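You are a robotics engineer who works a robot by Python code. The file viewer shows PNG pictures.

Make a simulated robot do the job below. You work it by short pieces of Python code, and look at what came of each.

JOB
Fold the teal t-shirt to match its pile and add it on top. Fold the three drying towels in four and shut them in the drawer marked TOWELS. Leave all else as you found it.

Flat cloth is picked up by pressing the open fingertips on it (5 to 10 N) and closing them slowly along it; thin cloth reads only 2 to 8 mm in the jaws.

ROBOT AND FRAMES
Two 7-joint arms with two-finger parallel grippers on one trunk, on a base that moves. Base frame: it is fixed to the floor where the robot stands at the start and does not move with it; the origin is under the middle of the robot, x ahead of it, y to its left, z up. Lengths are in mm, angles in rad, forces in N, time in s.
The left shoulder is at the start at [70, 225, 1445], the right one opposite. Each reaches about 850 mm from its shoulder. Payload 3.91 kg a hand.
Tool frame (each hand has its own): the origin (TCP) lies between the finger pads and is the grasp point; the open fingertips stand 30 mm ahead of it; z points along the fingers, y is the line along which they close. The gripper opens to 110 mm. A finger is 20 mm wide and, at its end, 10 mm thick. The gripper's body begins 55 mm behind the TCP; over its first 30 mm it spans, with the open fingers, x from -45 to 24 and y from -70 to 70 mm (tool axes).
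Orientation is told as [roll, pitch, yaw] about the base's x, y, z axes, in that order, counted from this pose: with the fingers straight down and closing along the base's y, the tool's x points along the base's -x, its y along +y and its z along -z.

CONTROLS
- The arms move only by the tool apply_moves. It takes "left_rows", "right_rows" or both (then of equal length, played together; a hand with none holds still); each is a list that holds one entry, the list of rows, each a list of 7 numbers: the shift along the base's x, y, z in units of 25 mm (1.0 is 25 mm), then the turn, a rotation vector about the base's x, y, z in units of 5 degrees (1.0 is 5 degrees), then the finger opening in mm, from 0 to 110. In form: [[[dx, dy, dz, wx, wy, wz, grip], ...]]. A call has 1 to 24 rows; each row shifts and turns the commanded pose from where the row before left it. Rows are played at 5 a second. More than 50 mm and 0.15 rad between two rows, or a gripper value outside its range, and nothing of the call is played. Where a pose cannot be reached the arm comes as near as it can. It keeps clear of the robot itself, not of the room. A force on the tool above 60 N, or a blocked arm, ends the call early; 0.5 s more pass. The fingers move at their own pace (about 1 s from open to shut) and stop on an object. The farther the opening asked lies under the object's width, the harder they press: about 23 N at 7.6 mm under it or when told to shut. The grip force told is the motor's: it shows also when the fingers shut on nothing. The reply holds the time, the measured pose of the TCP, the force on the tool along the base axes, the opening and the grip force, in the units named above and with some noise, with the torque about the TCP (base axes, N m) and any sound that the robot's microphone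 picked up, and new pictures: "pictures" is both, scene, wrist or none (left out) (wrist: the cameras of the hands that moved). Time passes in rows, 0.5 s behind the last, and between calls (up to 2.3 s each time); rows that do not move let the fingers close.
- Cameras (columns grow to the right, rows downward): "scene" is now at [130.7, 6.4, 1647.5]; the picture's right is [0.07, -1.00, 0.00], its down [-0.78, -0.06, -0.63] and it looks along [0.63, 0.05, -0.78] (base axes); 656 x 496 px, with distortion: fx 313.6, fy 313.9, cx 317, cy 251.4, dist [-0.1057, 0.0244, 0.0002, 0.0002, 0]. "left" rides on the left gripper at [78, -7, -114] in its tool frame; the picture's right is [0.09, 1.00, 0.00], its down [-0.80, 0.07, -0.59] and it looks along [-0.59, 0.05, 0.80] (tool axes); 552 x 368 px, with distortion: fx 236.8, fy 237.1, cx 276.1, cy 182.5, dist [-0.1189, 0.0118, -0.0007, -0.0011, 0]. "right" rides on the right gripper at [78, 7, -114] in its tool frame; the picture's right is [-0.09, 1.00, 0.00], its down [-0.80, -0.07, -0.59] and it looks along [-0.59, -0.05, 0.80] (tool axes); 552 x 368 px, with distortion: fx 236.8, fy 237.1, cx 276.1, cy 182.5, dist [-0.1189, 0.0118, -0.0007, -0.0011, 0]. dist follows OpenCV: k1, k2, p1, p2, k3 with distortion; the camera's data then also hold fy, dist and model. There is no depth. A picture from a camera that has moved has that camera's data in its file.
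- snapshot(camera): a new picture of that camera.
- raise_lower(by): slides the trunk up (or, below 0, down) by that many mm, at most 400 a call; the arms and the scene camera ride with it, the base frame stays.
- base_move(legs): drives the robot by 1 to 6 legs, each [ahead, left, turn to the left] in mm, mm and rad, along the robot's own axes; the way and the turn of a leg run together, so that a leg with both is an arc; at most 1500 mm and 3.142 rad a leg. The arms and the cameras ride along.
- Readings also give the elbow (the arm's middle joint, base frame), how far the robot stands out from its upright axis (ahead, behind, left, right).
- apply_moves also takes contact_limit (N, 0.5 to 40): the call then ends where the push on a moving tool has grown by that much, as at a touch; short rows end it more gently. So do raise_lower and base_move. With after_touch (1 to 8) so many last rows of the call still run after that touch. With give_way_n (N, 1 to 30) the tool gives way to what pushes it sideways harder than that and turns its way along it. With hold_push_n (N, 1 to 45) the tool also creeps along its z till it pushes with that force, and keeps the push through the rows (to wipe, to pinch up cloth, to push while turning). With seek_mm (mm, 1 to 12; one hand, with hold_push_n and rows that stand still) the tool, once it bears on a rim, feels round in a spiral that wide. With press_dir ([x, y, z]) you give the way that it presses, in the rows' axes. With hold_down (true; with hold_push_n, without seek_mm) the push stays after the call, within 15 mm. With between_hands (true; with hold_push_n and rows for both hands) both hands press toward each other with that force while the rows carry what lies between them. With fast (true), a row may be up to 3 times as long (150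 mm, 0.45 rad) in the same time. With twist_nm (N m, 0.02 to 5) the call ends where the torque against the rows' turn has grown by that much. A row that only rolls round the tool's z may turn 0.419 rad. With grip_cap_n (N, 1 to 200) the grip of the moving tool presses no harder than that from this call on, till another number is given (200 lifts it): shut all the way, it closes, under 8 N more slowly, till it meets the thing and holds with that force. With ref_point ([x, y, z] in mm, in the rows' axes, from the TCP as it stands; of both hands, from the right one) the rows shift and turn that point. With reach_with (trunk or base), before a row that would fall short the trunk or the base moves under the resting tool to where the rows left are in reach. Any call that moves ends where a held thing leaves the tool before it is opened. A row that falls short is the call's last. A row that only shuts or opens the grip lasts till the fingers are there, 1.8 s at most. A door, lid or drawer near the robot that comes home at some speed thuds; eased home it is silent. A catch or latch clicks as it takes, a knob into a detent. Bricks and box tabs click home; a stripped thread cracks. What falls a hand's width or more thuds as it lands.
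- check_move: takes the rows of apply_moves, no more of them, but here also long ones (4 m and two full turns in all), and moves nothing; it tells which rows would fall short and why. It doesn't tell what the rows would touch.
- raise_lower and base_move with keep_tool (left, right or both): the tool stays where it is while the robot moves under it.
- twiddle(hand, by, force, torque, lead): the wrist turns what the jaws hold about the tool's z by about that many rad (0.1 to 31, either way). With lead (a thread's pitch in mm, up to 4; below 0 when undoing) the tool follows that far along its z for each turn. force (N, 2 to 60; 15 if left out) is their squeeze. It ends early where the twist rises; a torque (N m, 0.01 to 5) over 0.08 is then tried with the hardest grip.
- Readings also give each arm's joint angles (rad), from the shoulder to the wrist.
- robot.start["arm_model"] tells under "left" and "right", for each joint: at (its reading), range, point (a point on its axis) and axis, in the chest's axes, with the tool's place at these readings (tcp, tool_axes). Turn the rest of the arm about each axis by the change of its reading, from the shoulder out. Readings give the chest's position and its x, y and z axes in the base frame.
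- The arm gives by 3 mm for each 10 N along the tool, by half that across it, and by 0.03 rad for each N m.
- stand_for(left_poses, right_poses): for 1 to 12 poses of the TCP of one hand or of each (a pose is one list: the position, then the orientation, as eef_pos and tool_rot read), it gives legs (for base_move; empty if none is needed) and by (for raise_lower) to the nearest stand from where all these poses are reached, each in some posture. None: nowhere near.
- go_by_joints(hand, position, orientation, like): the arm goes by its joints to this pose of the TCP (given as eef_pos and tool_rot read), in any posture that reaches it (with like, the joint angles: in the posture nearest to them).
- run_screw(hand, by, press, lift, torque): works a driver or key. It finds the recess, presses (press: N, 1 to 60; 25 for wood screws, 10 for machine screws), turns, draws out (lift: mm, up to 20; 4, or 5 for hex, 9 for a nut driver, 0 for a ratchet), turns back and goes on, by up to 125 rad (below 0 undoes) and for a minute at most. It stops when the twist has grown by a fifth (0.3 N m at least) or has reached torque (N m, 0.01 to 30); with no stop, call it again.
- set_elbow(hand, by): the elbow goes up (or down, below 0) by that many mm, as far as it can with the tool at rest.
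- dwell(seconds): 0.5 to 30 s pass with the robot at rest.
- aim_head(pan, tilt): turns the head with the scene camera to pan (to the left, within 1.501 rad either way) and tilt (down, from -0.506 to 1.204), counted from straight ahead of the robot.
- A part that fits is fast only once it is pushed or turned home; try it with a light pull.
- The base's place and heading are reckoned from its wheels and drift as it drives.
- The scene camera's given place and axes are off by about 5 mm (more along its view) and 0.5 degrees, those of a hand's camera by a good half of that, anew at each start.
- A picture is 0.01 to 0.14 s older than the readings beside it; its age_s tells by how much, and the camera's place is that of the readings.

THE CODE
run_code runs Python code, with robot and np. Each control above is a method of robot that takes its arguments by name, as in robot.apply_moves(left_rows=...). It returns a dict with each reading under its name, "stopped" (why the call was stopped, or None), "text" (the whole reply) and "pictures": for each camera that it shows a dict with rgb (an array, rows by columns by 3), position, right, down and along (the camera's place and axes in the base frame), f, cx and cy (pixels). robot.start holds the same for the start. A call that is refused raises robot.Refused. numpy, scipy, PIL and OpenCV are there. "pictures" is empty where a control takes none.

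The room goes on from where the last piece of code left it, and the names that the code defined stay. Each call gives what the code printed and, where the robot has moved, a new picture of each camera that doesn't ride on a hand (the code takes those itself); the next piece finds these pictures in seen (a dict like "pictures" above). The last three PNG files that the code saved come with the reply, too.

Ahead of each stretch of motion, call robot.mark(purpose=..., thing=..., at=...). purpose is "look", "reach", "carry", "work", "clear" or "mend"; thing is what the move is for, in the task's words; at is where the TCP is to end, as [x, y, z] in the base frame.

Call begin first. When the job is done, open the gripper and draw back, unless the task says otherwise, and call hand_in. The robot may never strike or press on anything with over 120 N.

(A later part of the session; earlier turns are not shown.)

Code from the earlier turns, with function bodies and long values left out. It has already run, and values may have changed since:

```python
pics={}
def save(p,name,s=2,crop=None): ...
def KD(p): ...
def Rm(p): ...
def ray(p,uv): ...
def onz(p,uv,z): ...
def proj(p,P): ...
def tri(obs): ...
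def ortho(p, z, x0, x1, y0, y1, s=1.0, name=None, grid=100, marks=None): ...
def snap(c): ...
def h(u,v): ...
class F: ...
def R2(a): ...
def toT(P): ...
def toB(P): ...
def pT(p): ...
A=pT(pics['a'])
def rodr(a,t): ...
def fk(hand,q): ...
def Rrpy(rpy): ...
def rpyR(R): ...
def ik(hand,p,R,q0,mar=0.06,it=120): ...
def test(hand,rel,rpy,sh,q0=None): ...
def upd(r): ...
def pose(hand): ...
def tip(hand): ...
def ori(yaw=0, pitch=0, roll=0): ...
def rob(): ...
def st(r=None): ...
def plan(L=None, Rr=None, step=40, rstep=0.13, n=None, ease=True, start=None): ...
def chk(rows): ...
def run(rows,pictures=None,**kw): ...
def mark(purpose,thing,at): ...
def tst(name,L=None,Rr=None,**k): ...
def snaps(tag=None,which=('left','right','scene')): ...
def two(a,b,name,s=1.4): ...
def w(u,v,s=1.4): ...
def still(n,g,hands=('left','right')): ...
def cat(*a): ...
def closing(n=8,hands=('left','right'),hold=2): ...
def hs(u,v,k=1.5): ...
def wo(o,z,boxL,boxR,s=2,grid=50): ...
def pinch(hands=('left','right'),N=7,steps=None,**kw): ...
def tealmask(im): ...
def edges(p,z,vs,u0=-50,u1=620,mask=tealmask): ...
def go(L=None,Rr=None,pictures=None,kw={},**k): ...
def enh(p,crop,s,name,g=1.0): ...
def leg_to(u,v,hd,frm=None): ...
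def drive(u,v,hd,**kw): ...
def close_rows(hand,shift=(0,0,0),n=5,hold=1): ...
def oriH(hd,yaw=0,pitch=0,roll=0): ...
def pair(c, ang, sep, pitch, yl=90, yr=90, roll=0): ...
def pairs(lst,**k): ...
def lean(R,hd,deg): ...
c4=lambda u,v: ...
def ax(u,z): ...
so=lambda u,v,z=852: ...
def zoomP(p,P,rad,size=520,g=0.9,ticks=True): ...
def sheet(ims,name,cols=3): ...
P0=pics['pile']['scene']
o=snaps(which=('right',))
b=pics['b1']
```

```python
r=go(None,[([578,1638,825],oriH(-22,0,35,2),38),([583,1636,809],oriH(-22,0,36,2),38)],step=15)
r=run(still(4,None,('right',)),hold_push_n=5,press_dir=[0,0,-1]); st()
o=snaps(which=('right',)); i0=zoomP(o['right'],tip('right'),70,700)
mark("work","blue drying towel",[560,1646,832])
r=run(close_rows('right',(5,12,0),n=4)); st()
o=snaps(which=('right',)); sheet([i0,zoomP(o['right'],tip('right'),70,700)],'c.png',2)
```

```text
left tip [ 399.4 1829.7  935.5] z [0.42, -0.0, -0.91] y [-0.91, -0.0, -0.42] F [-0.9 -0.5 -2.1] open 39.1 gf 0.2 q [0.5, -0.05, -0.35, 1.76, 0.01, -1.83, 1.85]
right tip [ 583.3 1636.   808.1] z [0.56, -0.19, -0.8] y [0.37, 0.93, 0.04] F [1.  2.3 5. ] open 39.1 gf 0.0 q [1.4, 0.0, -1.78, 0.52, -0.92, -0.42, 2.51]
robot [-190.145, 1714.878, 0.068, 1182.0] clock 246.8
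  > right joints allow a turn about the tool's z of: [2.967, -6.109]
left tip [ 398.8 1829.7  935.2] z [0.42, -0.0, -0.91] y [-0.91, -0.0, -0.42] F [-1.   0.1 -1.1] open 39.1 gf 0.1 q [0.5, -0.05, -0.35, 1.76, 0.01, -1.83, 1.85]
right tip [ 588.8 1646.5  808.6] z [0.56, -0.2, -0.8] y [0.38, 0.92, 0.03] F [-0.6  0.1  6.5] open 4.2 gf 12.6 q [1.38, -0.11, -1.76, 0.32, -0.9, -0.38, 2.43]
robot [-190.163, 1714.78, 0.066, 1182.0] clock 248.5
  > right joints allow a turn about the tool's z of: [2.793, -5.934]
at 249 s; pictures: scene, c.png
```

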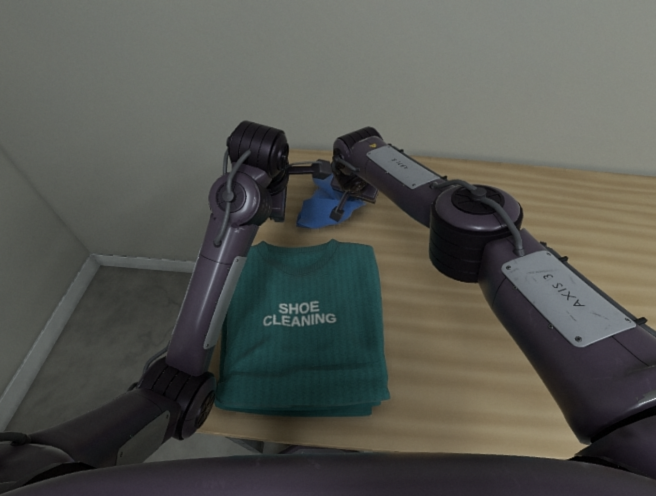

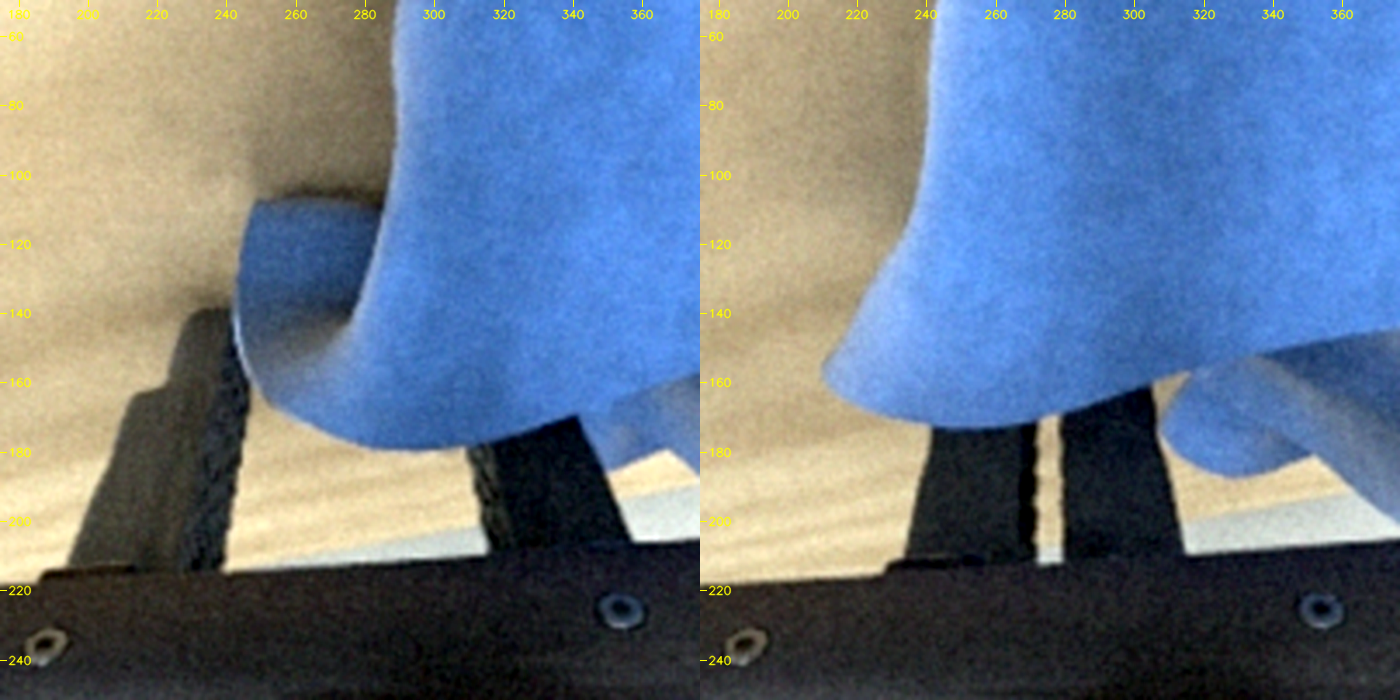

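```python
mark("carry","blue drying towel",[300,1100,1280])
r=upd(robot.raise_lower(by=200)); st()
o=snaps(which=('right','scene')); save(o['right'],'w.png',1.5)
rows=tst('up',[([330,1900,1120],ori(90,35),40)],[([545,1600,1270],oriH(-10,-30,50,0))],step=30)
rows2=tst('up2',[([330,1900,1120],ori(90,35),40)],[([545,1600,1270],oriH(0,-90,50,0))],step=30)
```

```text
left tip [ 400.2 1830.  1134. ] z [0.42, -0.0, -0.91] y [-0.91, -0.0, -0.42] F [-2.2  0.6 -0.7] open 39.1 gf 0.0 q [0.5, -0.04, -0.35, 1.76, 0.03, -1.83, 1.85]
right tip [ 589.2 1648.8 1002.6] z [0.56, -0.19, -0.81] y [0.37, 0.93, 0.04] F [ 1.2  2.8 -2.5] open 4.2 gf 23.4 q [1.38, -0.11, -1.79, 0.34, -0.9, -0.36, 2.46]
robot [-190.145, 1714.878, 0.068, 1381.3] clock 251.5
up 11 every row is in reach
up2 12 every row is in reach
at 252 s; pictures: scene, w.png
```

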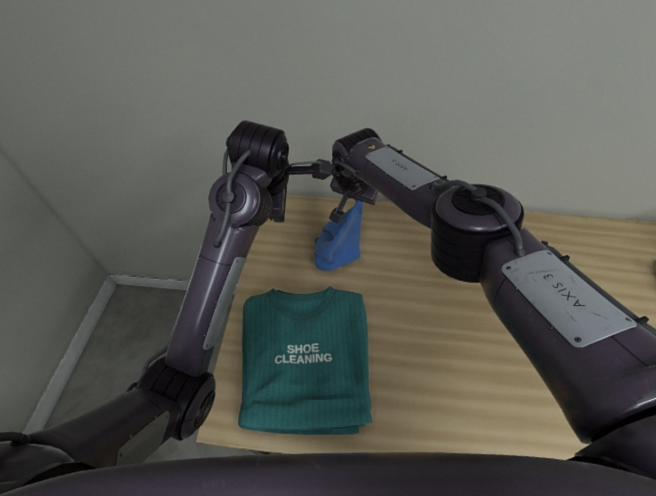

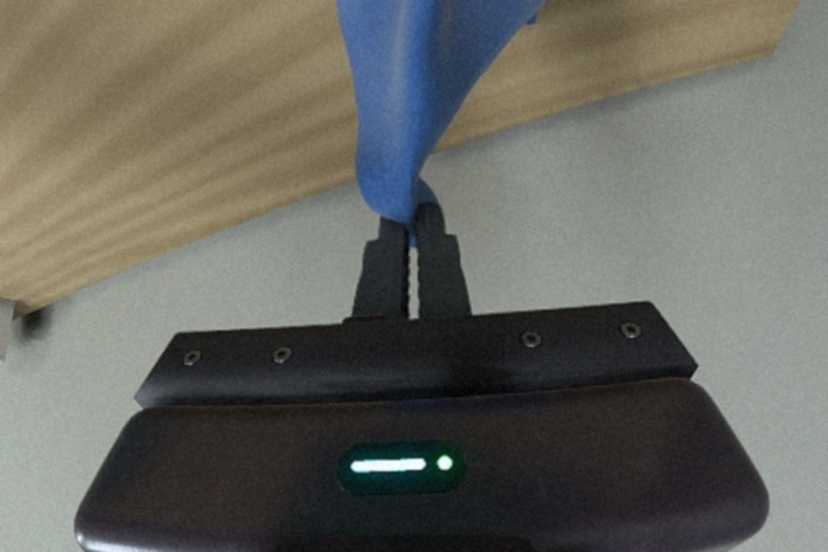

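```python
r=go([([300,1900,1110],ori(85,40),40)],[([540,1600,1275],oriH(0,-90,50,0))],step=30); st()
r=drive(-390,1230,0.0)
r=upd(robot.dwell(seconds=1.0))
o=snaps(); two(o['left'],o['right'],'w.png'); save(o['scene'],'s.png',4,(250,60,480,300))
```

```text
left tip [ 300.  1899.9 1111.2] z [0.64, -0.0, -0.77] y [-0.76, 0.09, -0.64] F [-1.8  0.1 -0.6] open 39.1 gf 0.1 q [-0.05, 0.19, -0.25, 2.31, -0.0, -1.53, 1.75]
right tip [ 538.3 1599.1 1276.4] z [0.76, -0.0, -0.64] y [0.64, 0.0, 0.76] F [ 3.4  3.8 -2.2] open 3.4 gf 22.6 q [0.95, 0.14, -0.18, 1.48, -1.21, -1.46, 2.99]
robot [-190.145, 1714.878, 0.068, 1381.3] clock 255.3
  > left joints allow a turn about the tool's z of: [3.142, -2.094]
  > right joints allow a turn about the tool's z of: [2.618, -6.283]
left tip [ 109.  1366.5 1111.3] z [0.64, -0.05, -0.77] y [-0.76, 0.14, -0.64] F [-2.7  0.  -1.2] open 39.1 gf 0.1 q [-0.05, 0.19, -0.26, 2.31, -0.0, -1.53, 1.75]
right tip [ 324.3 1048.3 1276.9] z [0.76, -0.06, -0.64] y [0.64, -0.04, 0.76] F [ 3.7  3.8 -0.3] open 3.4 gf 22.6 q [0.95, 0.14, -0.18, 1.48, -1.21, -1.46, 2.99]
robot [-396.156, 1220.228, -0.011, 1381.3] clock 259.0
at 261 s; pictures: scene, w.png, s.png
```

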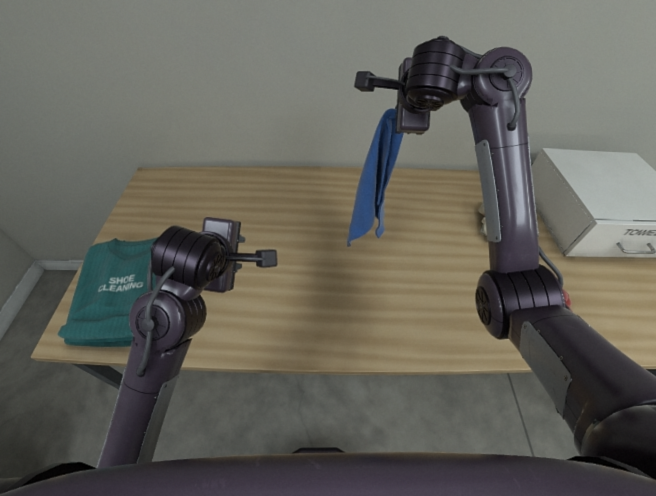

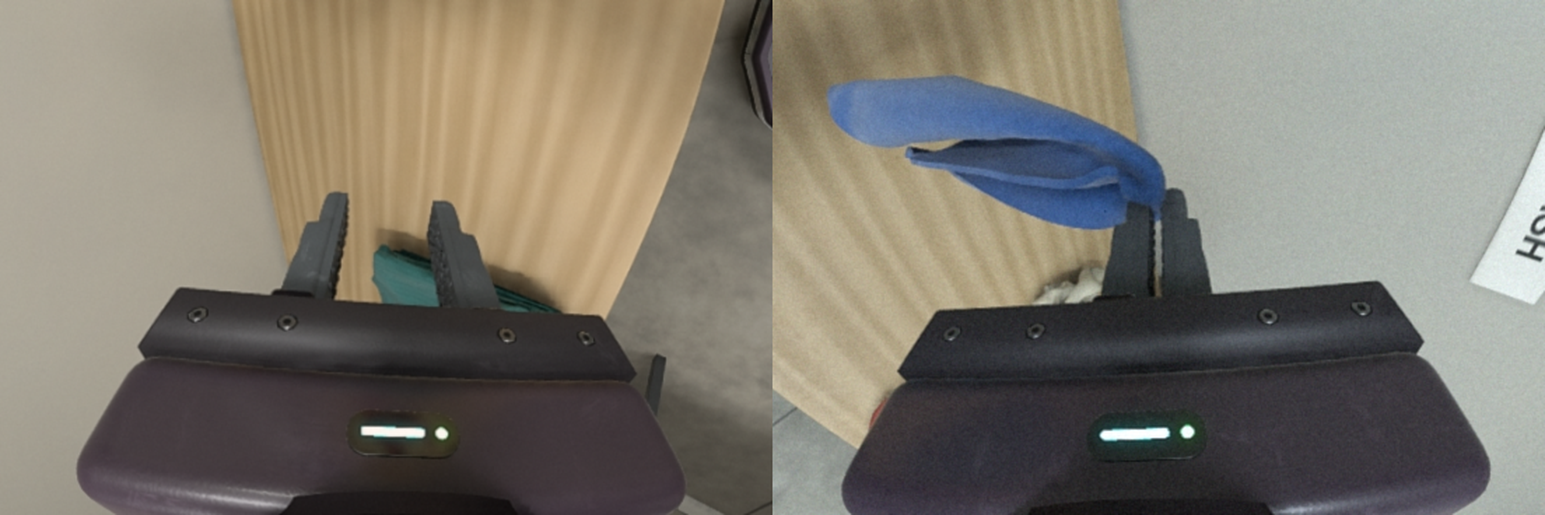

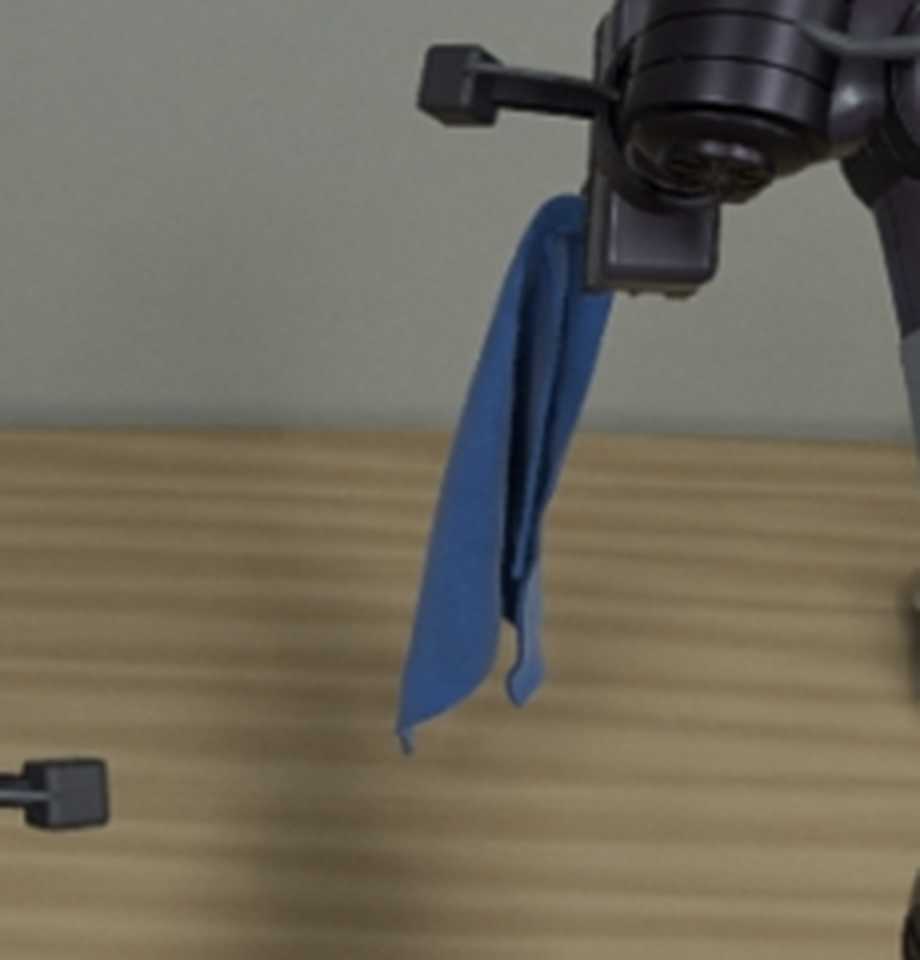

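```python
mark("reach","blue drying towel",[290,1090,1010])
r=go([([195,1215,1020],oriH(-50,0,75),44)],step=35); st()
o=snaps(); pics['b2']=o
sheet([zoomP(o['left'],[320,1055,1030],210,760),zoomP(o['scene'],[320,1055,1060],240,760)],'c.png',2)
```

```text
left tip [ 195.  1215.  1019.8] z [0.62, -0.74, -0.26] y [0.77, 0.64, -0.0] F [-1.1  4.  -1.8] open 42.2 gf 0.1 q [0.47, 0.68, -1.0, 1.62, -0.11, 0.02, 0.75]
right tip [ 324.3 1049.  1277.2] z [0.76, -0.06, -0.64] y [0.64, -0.05, 0.76] F [ 2.8  2.9 -0.2] open 3.4 gf 22.7 q [0.94, 0.14, -0.17, 1.48, -1.22, -1.47, 2.99]
robot [-396.156, 1220.228, -0.011, 1381.5] clock 264.9
  > left joints allow a turn about the tool's z of: [4.538, -2.967]
at 265 s; pictures: scene, c.png
```

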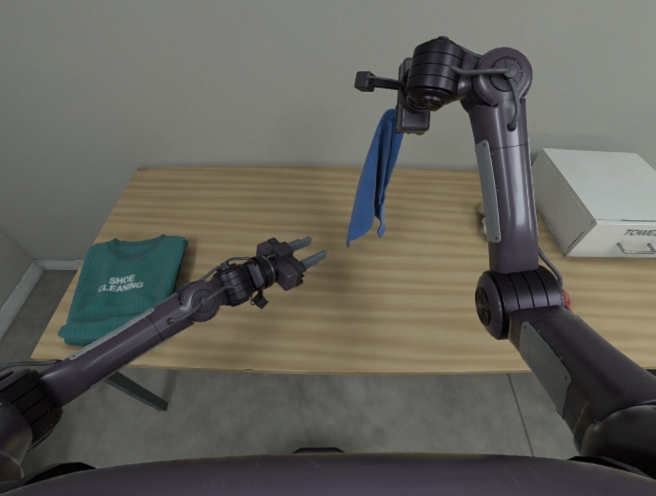

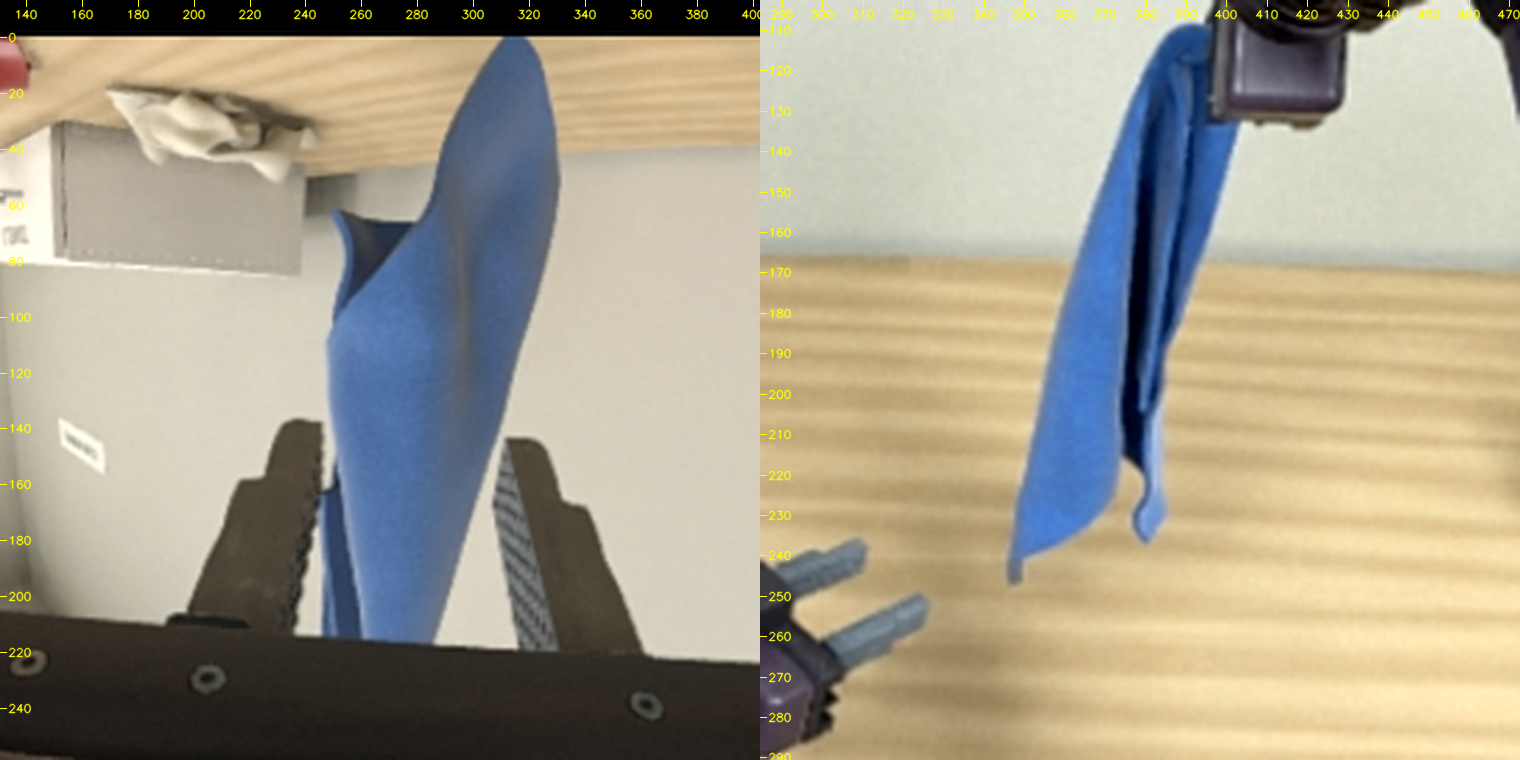

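```python
Atip=tip('right')
for nm,a,b_ in(('low',(316,0),(347.5,247)),('second',(250,62),(380,237)),('third',(246,162),(379.5,204)),('bend',(249,105),(371,226))):
    X,e=tri([(o['left'],a),(o['scene'],b_)]); print(nm,X,e,'dist',np.linalg.norm(X-Atip).round(), 'R cam',proj(o['right'],X))
sheet([zoomP(o['right'],[320,1055,1130],130,900)],'c.png',1)
```

```text
low [ 317.7 1123.2  873.4] [array([-2. , -1.7]), array([-0.5, -0.9])] dist 411.0 R cam [78.9 54.3]
second [ 290.7 1041.5  945.9] [array([-0.4, -0.3]), array([-0.1, -0.2])] dist 333.0 R cam [ 98.3 112.3]
third [ 275.3 1065.9 1081.1] [array([-0.3, -0.2]), array([-0.2, -0.2])] dist 203.0 R cam [105.6 114.6]
bend [ 273.7 1073.9 1003.5] [array([1.8, 1.2]), array([0.6, 0.9])] dist 279.0 R cam [ 84.5 101. ]
at 265 s; pictures: c.png
```

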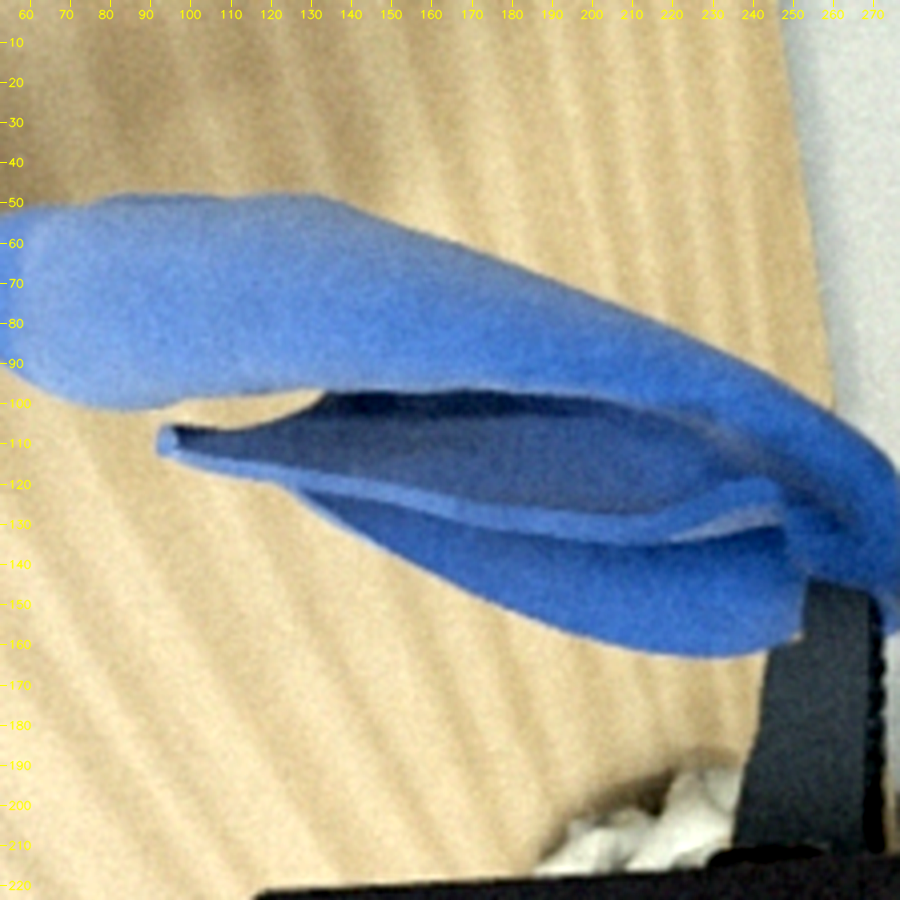

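```python
r=go([([190,1120,985],oriH(-30,0,78),38),([228,1052,966],oriH(-12,0,80),36)],step=30); st()
o=snaps(); b=pics['b2']
sheet([zoomP(o['left'],[291,1042,965],90,760),zoomP(o['scene'],[291,1052,975],110,760)],'c.png',2)
```

```text
left tip [ 228.2 1051.7  965.2] z [0.96, -0.21, -0.17] y [0.21, 0.98, 0.0] F [-3.3  1.2 -1.3] open 36.5 gf 0.1 q [0.7, -0.19, -1.75, 0.74, 0.87, -0.61, 1.01]
right tip [ 324.8 1048.4 1276.9] z [0.76, -0.06, -0.64] y [0.64, -0.05, 0.76] F [ 1.1  3.8 -2.1] open 3.4 gf 23.1 q [0.94, 0.14, -0.17, 1.48, -1.22, -1.47, 2.99]
robot [-396.156, 1220.228, -0.011, 1381.2] clock 268.3
  > left joints allow a turn about the tool's z of: [2.967, 0.0]
at 269 s; pictures: scene, c.png
```

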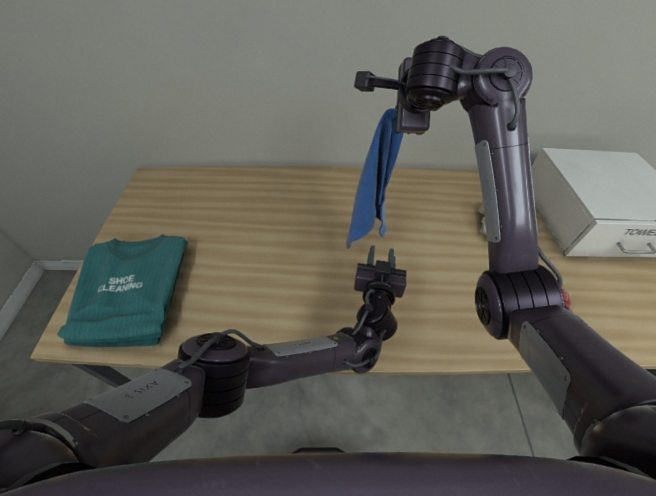

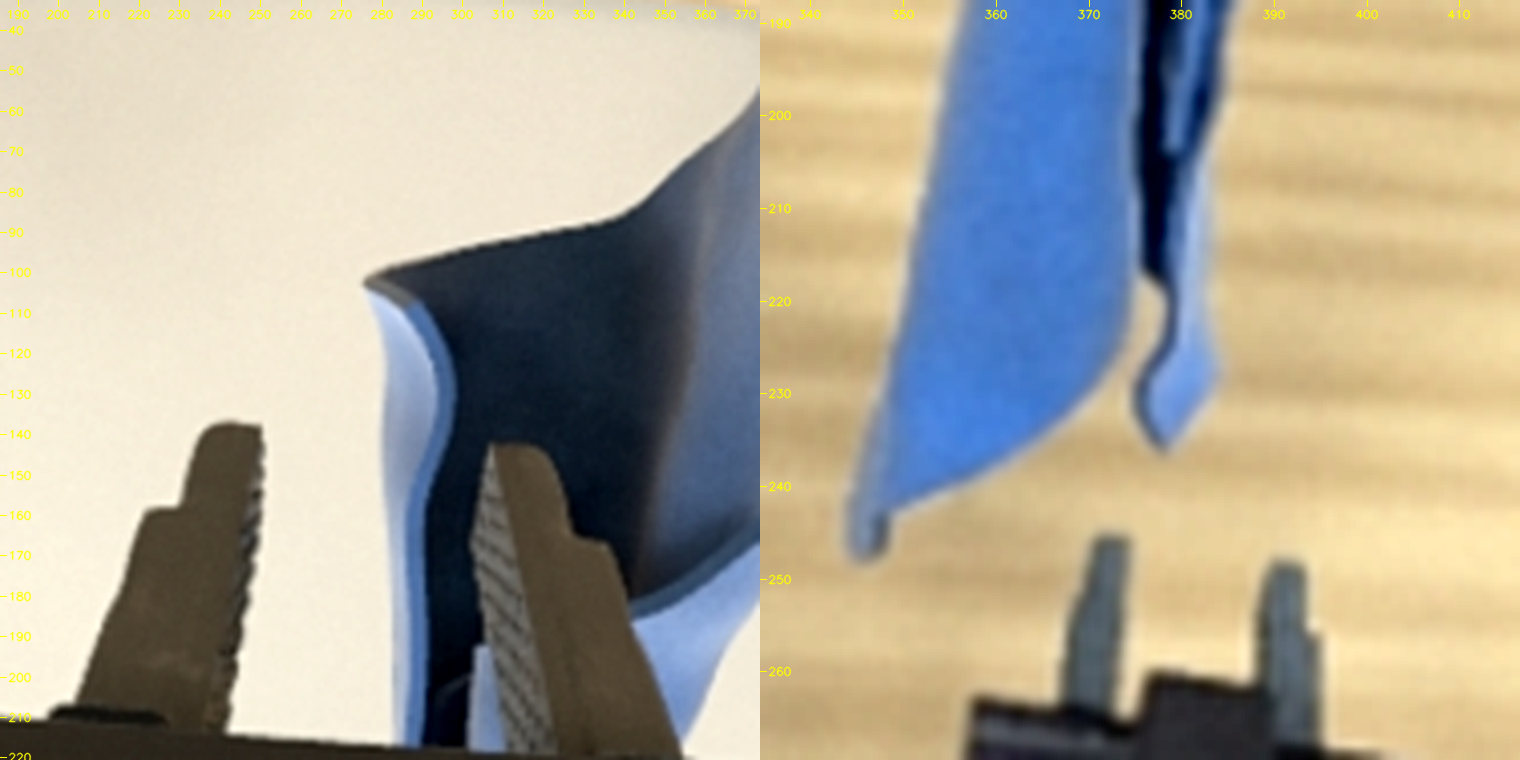

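```python
o=snaps('c0',('left','right','scene'))
st()
two(o['left'],o['scene'],'a.png')
save(o['right'],'b.png',1.5)
import inspect
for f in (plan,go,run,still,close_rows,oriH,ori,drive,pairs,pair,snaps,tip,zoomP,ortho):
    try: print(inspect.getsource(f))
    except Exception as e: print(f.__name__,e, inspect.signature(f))
```

```text
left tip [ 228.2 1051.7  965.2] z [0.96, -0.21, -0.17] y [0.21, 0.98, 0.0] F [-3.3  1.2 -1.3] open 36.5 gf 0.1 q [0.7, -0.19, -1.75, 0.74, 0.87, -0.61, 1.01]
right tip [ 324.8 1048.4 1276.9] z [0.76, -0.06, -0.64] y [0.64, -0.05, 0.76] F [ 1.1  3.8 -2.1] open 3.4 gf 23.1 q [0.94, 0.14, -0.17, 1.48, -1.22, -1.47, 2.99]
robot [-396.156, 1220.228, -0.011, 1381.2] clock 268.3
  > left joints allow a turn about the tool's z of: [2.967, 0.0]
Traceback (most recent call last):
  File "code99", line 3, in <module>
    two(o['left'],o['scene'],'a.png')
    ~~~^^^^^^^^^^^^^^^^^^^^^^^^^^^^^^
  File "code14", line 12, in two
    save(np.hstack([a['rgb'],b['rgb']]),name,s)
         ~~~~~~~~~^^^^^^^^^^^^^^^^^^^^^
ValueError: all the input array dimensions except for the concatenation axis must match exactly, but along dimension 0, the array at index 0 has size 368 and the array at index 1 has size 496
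at 271 s; pictures: none, as the robot has not moved
```

```python
save(o['left'],'a.png',2)
save(o['scene'],'b.png',2)
save(o['right'],'c.png',1.5)
import inspect
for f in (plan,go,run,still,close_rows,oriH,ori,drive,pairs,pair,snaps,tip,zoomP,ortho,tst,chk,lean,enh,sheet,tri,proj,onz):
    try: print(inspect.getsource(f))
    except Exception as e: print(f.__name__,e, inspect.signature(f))
```

```text
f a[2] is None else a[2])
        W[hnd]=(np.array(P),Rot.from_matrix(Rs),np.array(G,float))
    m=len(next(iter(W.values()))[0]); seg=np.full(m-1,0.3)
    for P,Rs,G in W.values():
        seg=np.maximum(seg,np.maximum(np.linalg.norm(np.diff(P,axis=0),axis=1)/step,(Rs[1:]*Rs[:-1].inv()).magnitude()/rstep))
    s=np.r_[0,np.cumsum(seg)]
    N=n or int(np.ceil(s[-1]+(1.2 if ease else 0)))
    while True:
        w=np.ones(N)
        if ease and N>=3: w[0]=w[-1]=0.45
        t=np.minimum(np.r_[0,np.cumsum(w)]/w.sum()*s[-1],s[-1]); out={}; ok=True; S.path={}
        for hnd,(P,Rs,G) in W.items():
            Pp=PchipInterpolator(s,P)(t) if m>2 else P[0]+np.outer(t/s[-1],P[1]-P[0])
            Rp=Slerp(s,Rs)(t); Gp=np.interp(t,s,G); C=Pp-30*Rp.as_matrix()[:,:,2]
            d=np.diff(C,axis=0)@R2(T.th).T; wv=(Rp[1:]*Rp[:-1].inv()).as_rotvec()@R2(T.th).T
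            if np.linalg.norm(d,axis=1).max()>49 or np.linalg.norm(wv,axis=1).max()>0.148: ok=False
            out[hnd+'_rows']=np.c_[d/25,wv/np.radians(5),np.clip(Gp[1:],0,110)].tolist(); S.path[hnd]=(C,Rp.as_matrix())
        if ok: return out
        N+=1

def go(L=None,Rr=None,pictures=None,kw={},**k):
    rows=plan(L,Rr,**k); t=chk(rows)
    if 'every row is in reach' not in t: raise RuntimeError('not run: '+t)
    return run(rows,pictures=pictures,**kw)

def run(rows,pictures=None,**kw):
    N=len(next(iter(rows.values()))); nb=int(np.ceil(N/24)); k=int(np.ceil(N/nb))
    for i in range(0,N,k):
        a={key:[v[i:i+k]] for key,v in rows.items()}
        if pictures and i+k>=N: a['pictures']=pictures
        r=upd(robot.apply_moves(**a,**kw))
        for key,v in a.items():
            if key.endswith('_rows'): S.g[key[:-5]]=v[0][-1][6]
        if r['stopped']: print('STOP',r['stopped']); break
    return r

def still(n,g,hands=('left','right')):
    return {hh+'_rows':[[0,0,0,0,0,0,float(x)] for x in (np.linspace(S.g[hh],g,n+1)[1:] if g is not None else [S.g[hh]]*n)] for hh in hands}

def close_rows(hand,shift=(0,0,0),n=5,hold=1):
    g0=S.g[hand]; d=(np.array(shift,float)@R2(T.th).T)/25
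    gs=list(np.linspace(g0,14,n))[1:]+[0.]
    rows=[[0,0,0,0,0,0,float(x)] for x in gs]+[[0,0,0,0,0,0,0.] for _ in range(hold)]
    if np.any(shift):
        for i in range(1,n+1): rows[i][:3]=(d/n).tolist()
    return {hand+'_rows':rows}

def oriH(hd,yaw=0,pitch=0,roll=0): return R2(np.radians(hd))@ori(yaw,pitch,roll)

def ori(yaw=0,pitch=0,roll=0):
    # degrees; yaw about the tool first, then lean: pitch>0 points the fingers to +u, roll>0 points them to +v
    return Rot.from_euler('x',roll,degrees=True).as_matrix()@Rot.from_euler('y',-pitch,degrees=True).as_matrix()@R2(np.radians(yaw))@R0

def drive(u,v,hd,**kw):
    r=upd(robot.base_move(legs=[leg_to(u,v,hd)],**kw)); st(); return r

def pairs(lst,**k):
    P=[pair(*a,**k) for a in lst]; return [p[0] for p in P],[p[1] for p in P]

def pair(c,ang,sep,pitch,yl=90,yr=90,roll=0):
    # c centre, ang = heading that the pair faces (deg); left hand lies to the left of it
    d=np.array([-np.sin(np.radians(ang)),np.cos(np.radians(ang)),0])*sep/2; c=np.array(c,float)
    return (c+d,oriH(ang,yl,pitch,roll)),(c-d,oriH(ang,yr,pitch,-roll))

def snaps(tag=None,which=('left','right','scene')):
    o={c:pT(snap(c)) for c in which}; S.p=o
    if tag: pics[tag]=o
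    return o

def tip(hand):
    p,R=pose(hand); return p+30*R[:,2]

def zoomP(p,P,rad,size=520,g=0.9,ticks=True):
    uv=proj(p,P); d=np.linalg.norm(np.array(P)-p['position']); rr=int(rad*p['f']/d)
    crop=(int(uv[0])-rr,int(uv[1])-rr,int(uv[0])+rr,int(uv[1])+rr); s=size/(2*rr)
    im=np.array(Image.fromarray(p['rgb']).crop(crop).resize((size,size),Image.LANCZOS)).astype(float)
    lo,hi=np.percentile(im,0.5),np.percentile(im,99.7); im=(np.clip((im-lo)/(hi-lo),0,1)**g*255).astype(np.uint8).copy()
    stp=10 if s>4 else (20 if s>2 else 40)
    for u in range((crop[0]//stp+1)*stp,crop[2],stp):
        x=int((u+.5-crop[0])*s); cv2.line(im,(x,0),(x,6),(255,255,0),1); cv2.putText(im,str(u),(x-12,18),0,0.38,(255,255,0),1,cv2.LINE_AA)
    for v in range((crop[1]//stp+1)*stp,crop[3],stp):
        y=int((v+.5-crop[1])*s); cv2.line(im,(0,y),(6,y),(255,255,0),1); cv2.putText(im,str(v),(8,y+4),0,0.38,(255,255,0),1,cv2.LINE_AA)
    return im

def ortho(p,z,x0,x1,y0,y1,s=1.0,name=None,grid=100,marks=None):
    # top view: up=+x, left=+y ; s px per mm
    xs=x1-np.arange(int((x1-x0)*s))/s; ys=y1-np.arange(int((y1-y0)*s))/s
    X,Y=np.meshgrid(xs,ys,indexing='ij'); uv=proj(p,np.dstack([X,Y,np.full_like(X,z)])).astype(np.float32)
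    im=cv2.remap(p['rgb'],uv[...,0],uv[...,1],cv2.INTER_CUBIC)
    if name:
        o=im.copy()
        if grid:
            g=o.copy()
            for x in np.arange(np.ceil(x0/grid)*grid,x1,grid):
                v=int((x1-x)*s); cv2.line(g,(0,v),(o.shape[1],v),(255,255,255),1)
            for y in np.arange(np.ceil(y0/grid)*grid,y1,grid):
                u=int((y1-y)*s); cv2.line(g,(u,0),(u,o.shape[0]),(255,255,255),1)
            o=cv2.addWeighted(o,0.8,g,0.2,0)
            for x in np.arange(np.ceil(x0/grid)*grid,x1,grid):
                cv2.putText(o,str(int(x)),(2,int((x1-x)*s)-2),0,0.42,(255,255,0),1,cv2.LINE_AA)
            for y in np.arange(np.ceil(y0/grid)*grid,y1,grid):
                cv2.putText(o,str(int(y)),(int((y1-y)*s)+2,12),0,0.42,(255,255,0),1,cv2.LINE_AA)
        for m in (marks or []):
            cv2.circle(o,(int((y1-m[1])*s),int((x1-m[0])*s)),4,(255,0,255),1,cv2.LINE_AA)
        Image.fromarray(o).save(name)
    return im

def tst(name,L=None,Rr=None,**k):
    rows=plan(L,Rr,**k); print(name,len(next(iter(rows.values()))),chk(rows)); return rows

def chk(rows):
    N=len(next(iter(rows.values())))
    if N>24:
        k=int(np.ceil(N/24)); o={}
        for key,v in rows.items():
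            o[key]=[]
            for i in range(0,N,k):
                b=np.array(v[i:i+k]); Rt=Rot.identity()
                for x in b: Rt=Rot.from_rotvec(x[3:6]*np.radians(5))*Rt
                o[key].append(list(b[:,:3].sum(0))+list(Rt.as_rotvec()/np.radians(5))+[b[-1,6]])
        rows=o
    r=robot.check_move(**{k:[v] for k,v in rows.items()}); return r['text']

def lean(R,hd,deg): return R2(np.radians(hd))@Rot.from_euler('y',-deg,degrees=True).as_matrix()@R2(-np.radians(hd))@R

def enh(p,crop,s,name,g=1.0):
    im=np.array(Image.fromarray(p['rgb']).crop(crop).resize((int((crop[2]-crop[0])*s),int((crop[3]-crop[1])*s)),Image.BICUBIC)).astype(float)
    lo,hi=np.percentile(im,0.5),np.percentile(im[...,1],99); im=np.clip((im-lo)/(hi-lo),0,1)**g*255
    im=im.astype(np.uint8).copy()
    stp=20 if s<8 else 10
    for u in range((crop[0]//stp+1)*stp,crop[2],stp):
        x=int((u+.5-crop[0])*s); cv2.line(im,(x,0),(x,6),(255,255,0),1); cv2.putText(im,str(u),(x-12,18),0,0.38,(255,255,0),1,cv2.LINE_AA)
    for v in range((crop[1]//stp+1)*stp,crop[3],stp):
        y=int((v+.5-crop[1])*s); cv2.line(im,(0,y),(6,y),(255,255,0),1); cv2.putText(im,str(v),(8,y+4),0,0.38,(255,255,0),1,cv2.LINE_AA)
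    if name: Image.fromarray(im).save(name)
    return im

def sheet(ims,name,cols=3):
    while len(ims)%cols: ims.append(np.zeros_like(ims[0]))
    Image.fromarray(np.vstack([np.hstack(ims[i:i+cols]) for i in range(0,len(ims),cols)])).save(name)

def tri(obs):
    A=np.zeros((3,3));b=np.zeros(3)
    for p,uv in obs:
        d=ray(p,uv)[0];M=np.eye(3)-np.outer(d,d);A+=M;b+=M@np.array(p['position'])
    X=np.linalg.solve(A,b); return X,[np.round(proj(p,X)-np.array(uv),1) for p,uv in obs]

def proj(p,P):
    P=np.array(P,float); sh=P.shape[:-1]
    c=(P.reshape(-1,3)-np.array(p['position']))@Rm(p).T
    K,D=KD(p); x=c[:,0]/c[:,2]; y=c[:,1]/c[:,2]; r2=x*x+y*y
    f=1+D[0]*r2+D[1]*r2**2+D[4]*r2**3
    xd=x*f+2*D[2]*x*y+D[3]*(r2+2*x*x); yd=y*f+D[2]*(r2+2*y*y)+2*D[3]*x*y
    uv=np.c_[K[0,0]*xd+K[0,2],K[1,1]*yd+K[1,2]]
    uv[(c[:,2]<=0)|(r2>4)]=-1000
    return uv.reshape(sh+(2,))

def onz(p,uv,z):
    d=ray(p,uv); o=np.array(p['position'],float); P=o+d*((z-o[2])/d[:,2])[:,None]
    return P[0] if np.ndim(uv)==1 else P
at 271 s; pictures: a.png, b.png, c.png
```

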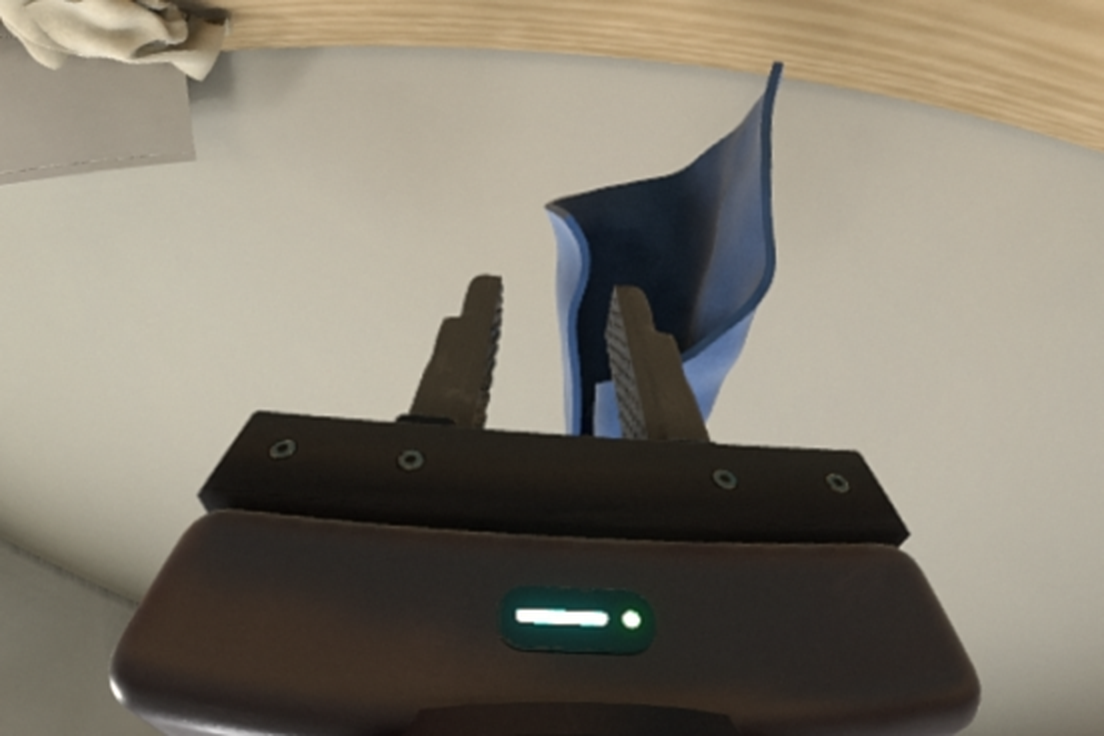

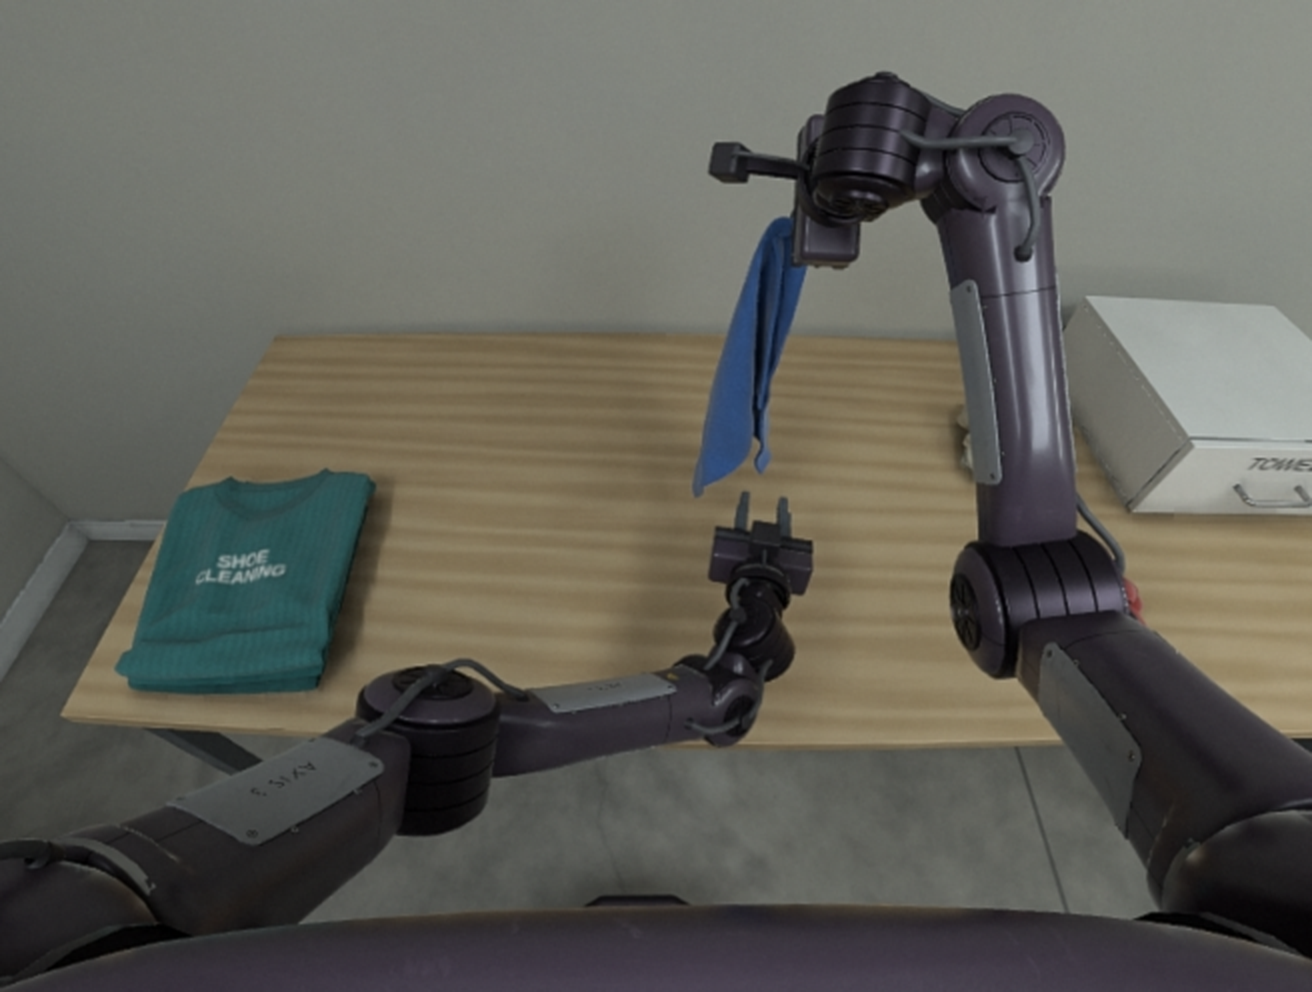

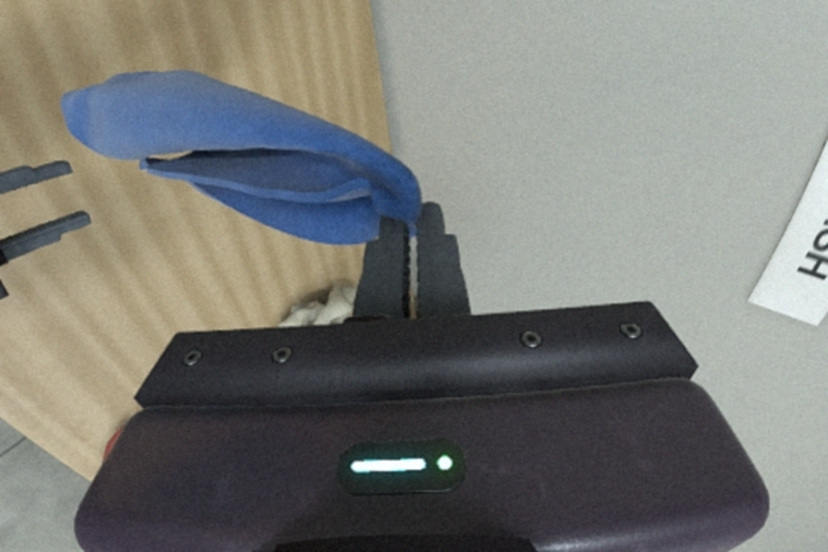

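```python
mark('reach','second corner of the blue towel',(308,1044,958))
go(L=[((308,1043,958),oriH(-8,0,80),36)],step=30)
o=snaps('c1',('left','right','scene')); st()
save(o['left'],'a.png',2)
sheet([zoomP(o['scene'],tip('left'),90),zoomP(o['right'],tip('left'),90)],'b.png',2)
```

```text
Traceback (most recent call last):
  File "code101", line 2, in <module>
    go(L=[((308,1043,958),oriH(-8,0,80),36)],step=30)
    ~~^^^^^^^^^^^^^^^^^^^^^^^^^^^^^^^^^^^^^^^^^^^^^^^
  File "code36", line 4, in go
    if 'every row is in reach' not in t: raise RuntimeError('not run: '+t)
                                         ^^^^^^^^^^^^^^^^^^^^^^^^^^^^^^^^^
RuntimeError: not run: left hand would fall short: row 2, 3, 4 (row 2: the arm would meet the robot's body; short by 9.0 mm and 0.0 rad; the last pose is in reach with the trunk moved by -150.0 mm; with reach_with the robot looks for a place from which the rows are in reach)
at 271 s; pictures: scene
```

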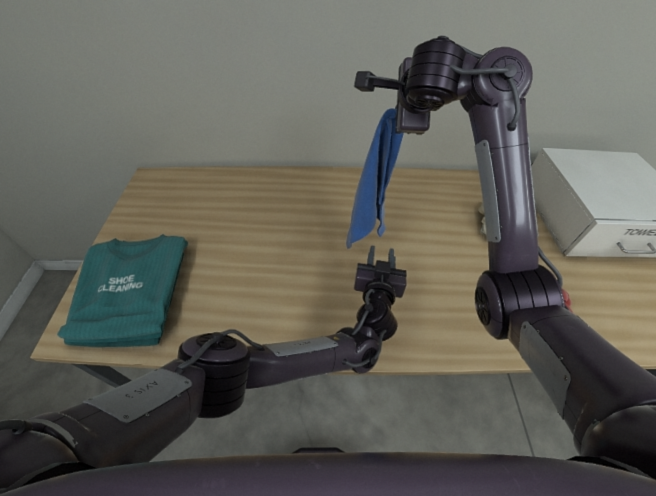

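```python
for hd,p in [(-12,80),(-18,80),(-24,80),(-12,70),(-20,70)]:
    tst(f'L {hd} {p}',L=[((308,1043,958),oriH(hd,0,p),36)],step=30)
pR,RR=pose('right')
tst('R',Rr=[(tip('right')+np.array([-80,9,7]),RR,0)],step=20)
tst('both',L=[((262,1055,968),oriH(-14,0,80),36)],Rr=[(tip('right')+np.array([-46,12,10]),RR,0)],step=20)
```

```text
L -12 80 4 left hand would fall short: row 3, 4 (row 3: the arm would meet the robot's body; short by 28.0 mm and 0.0 rad; the last pose is in reach with the trunk moved by -150.0 mm; with reach_with the robot looks for a place from which the rows are in reach)
L -18 80 4 left hand would fall short: row 3, 4 (row 3: the arm would meet the robot's body; short by 19.0 mm and 0.017 rad; the last pose is in reach with the trunk moved by -100.0 mm; with reach_with the robot looks for a place from which the rows are in reach)
L -24 80 4 left hand would fall short: row 4 (row 4: the arm would meet the robot's body; short by 13.0 mm and 0.035 rad; the last pose is in reach with the trunk moved by -100.0 mm; with reach_with the robot looks for a place from which the rows are in reach)
L -12 70 4 left hand would fall short: row 4 (row 4: the arm would meet the robot's body; short by 13.0 mm and 0.035 rad; the last pose is in reach with the trunk moved by -100.0 mm; with reach_with the robot looks for a place from which the rows are in reach)
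L -20 70 4 every row is in reach
R 6 every row is in reach
both 4 every row is in reach
at 271 s; pictures: scene
```

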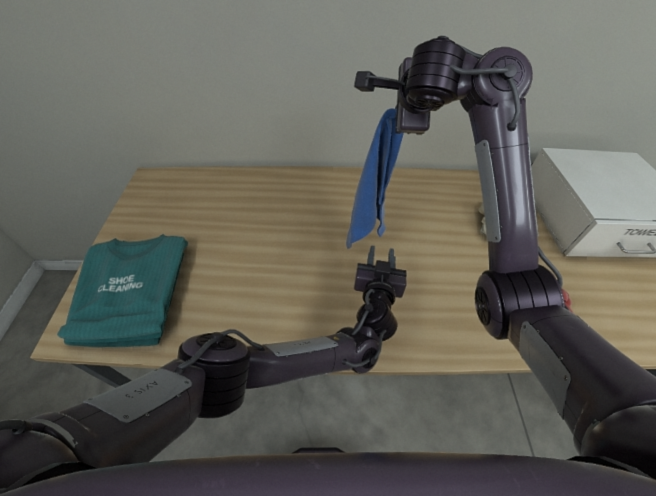

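```python
mark('reach','second corner of the blue towel',(262,1055,968))
go(L=[((262,1055,968),oriH(-12,0,80),36)],Rr=[(tip('right')+np.array([-46,11,10]),RR,0)],step=12)
o=snaps('c1',('left','right','scene')); st()
save(o['left'],'a.png',2)
sheet([zoomP(o['scene'],tip('left'),90),zoomP(o['right'],tip('left'),90)],'b.png',2)
```

```text
left tip [ 261.5 1055.8  968.7] z [0.96, -0.21, -0.18] y [0.21, 0.98, 0.0] F [-4.1  0.5 -0.9] open 36.5 gf 0.2 q [0.79, -0.22, -1.84, 0.64, 0.74, -0.64, 1.22]
right tip [ 278.3 1060.4 1287.4] z [0.76, -0.06, -0.64] y [0.64, -0.04, 0.76] F [ 3.1  3.1 -2.6] open 3.4 gf 22.8 q [0.8, -0.08, 0.01, 1.7, -1.18, -1.71, 2.77]
robot [-396.156, 1220.228, -0.011, 1382.2] clock 273.8
  > left joints allow a turn about the tool's z of: [2.443, 0.0]
  > right joints allow a turn about the tool's z of: [2.094, -1.92]
at 274 s; pictures: scene, a.png, b.png
```

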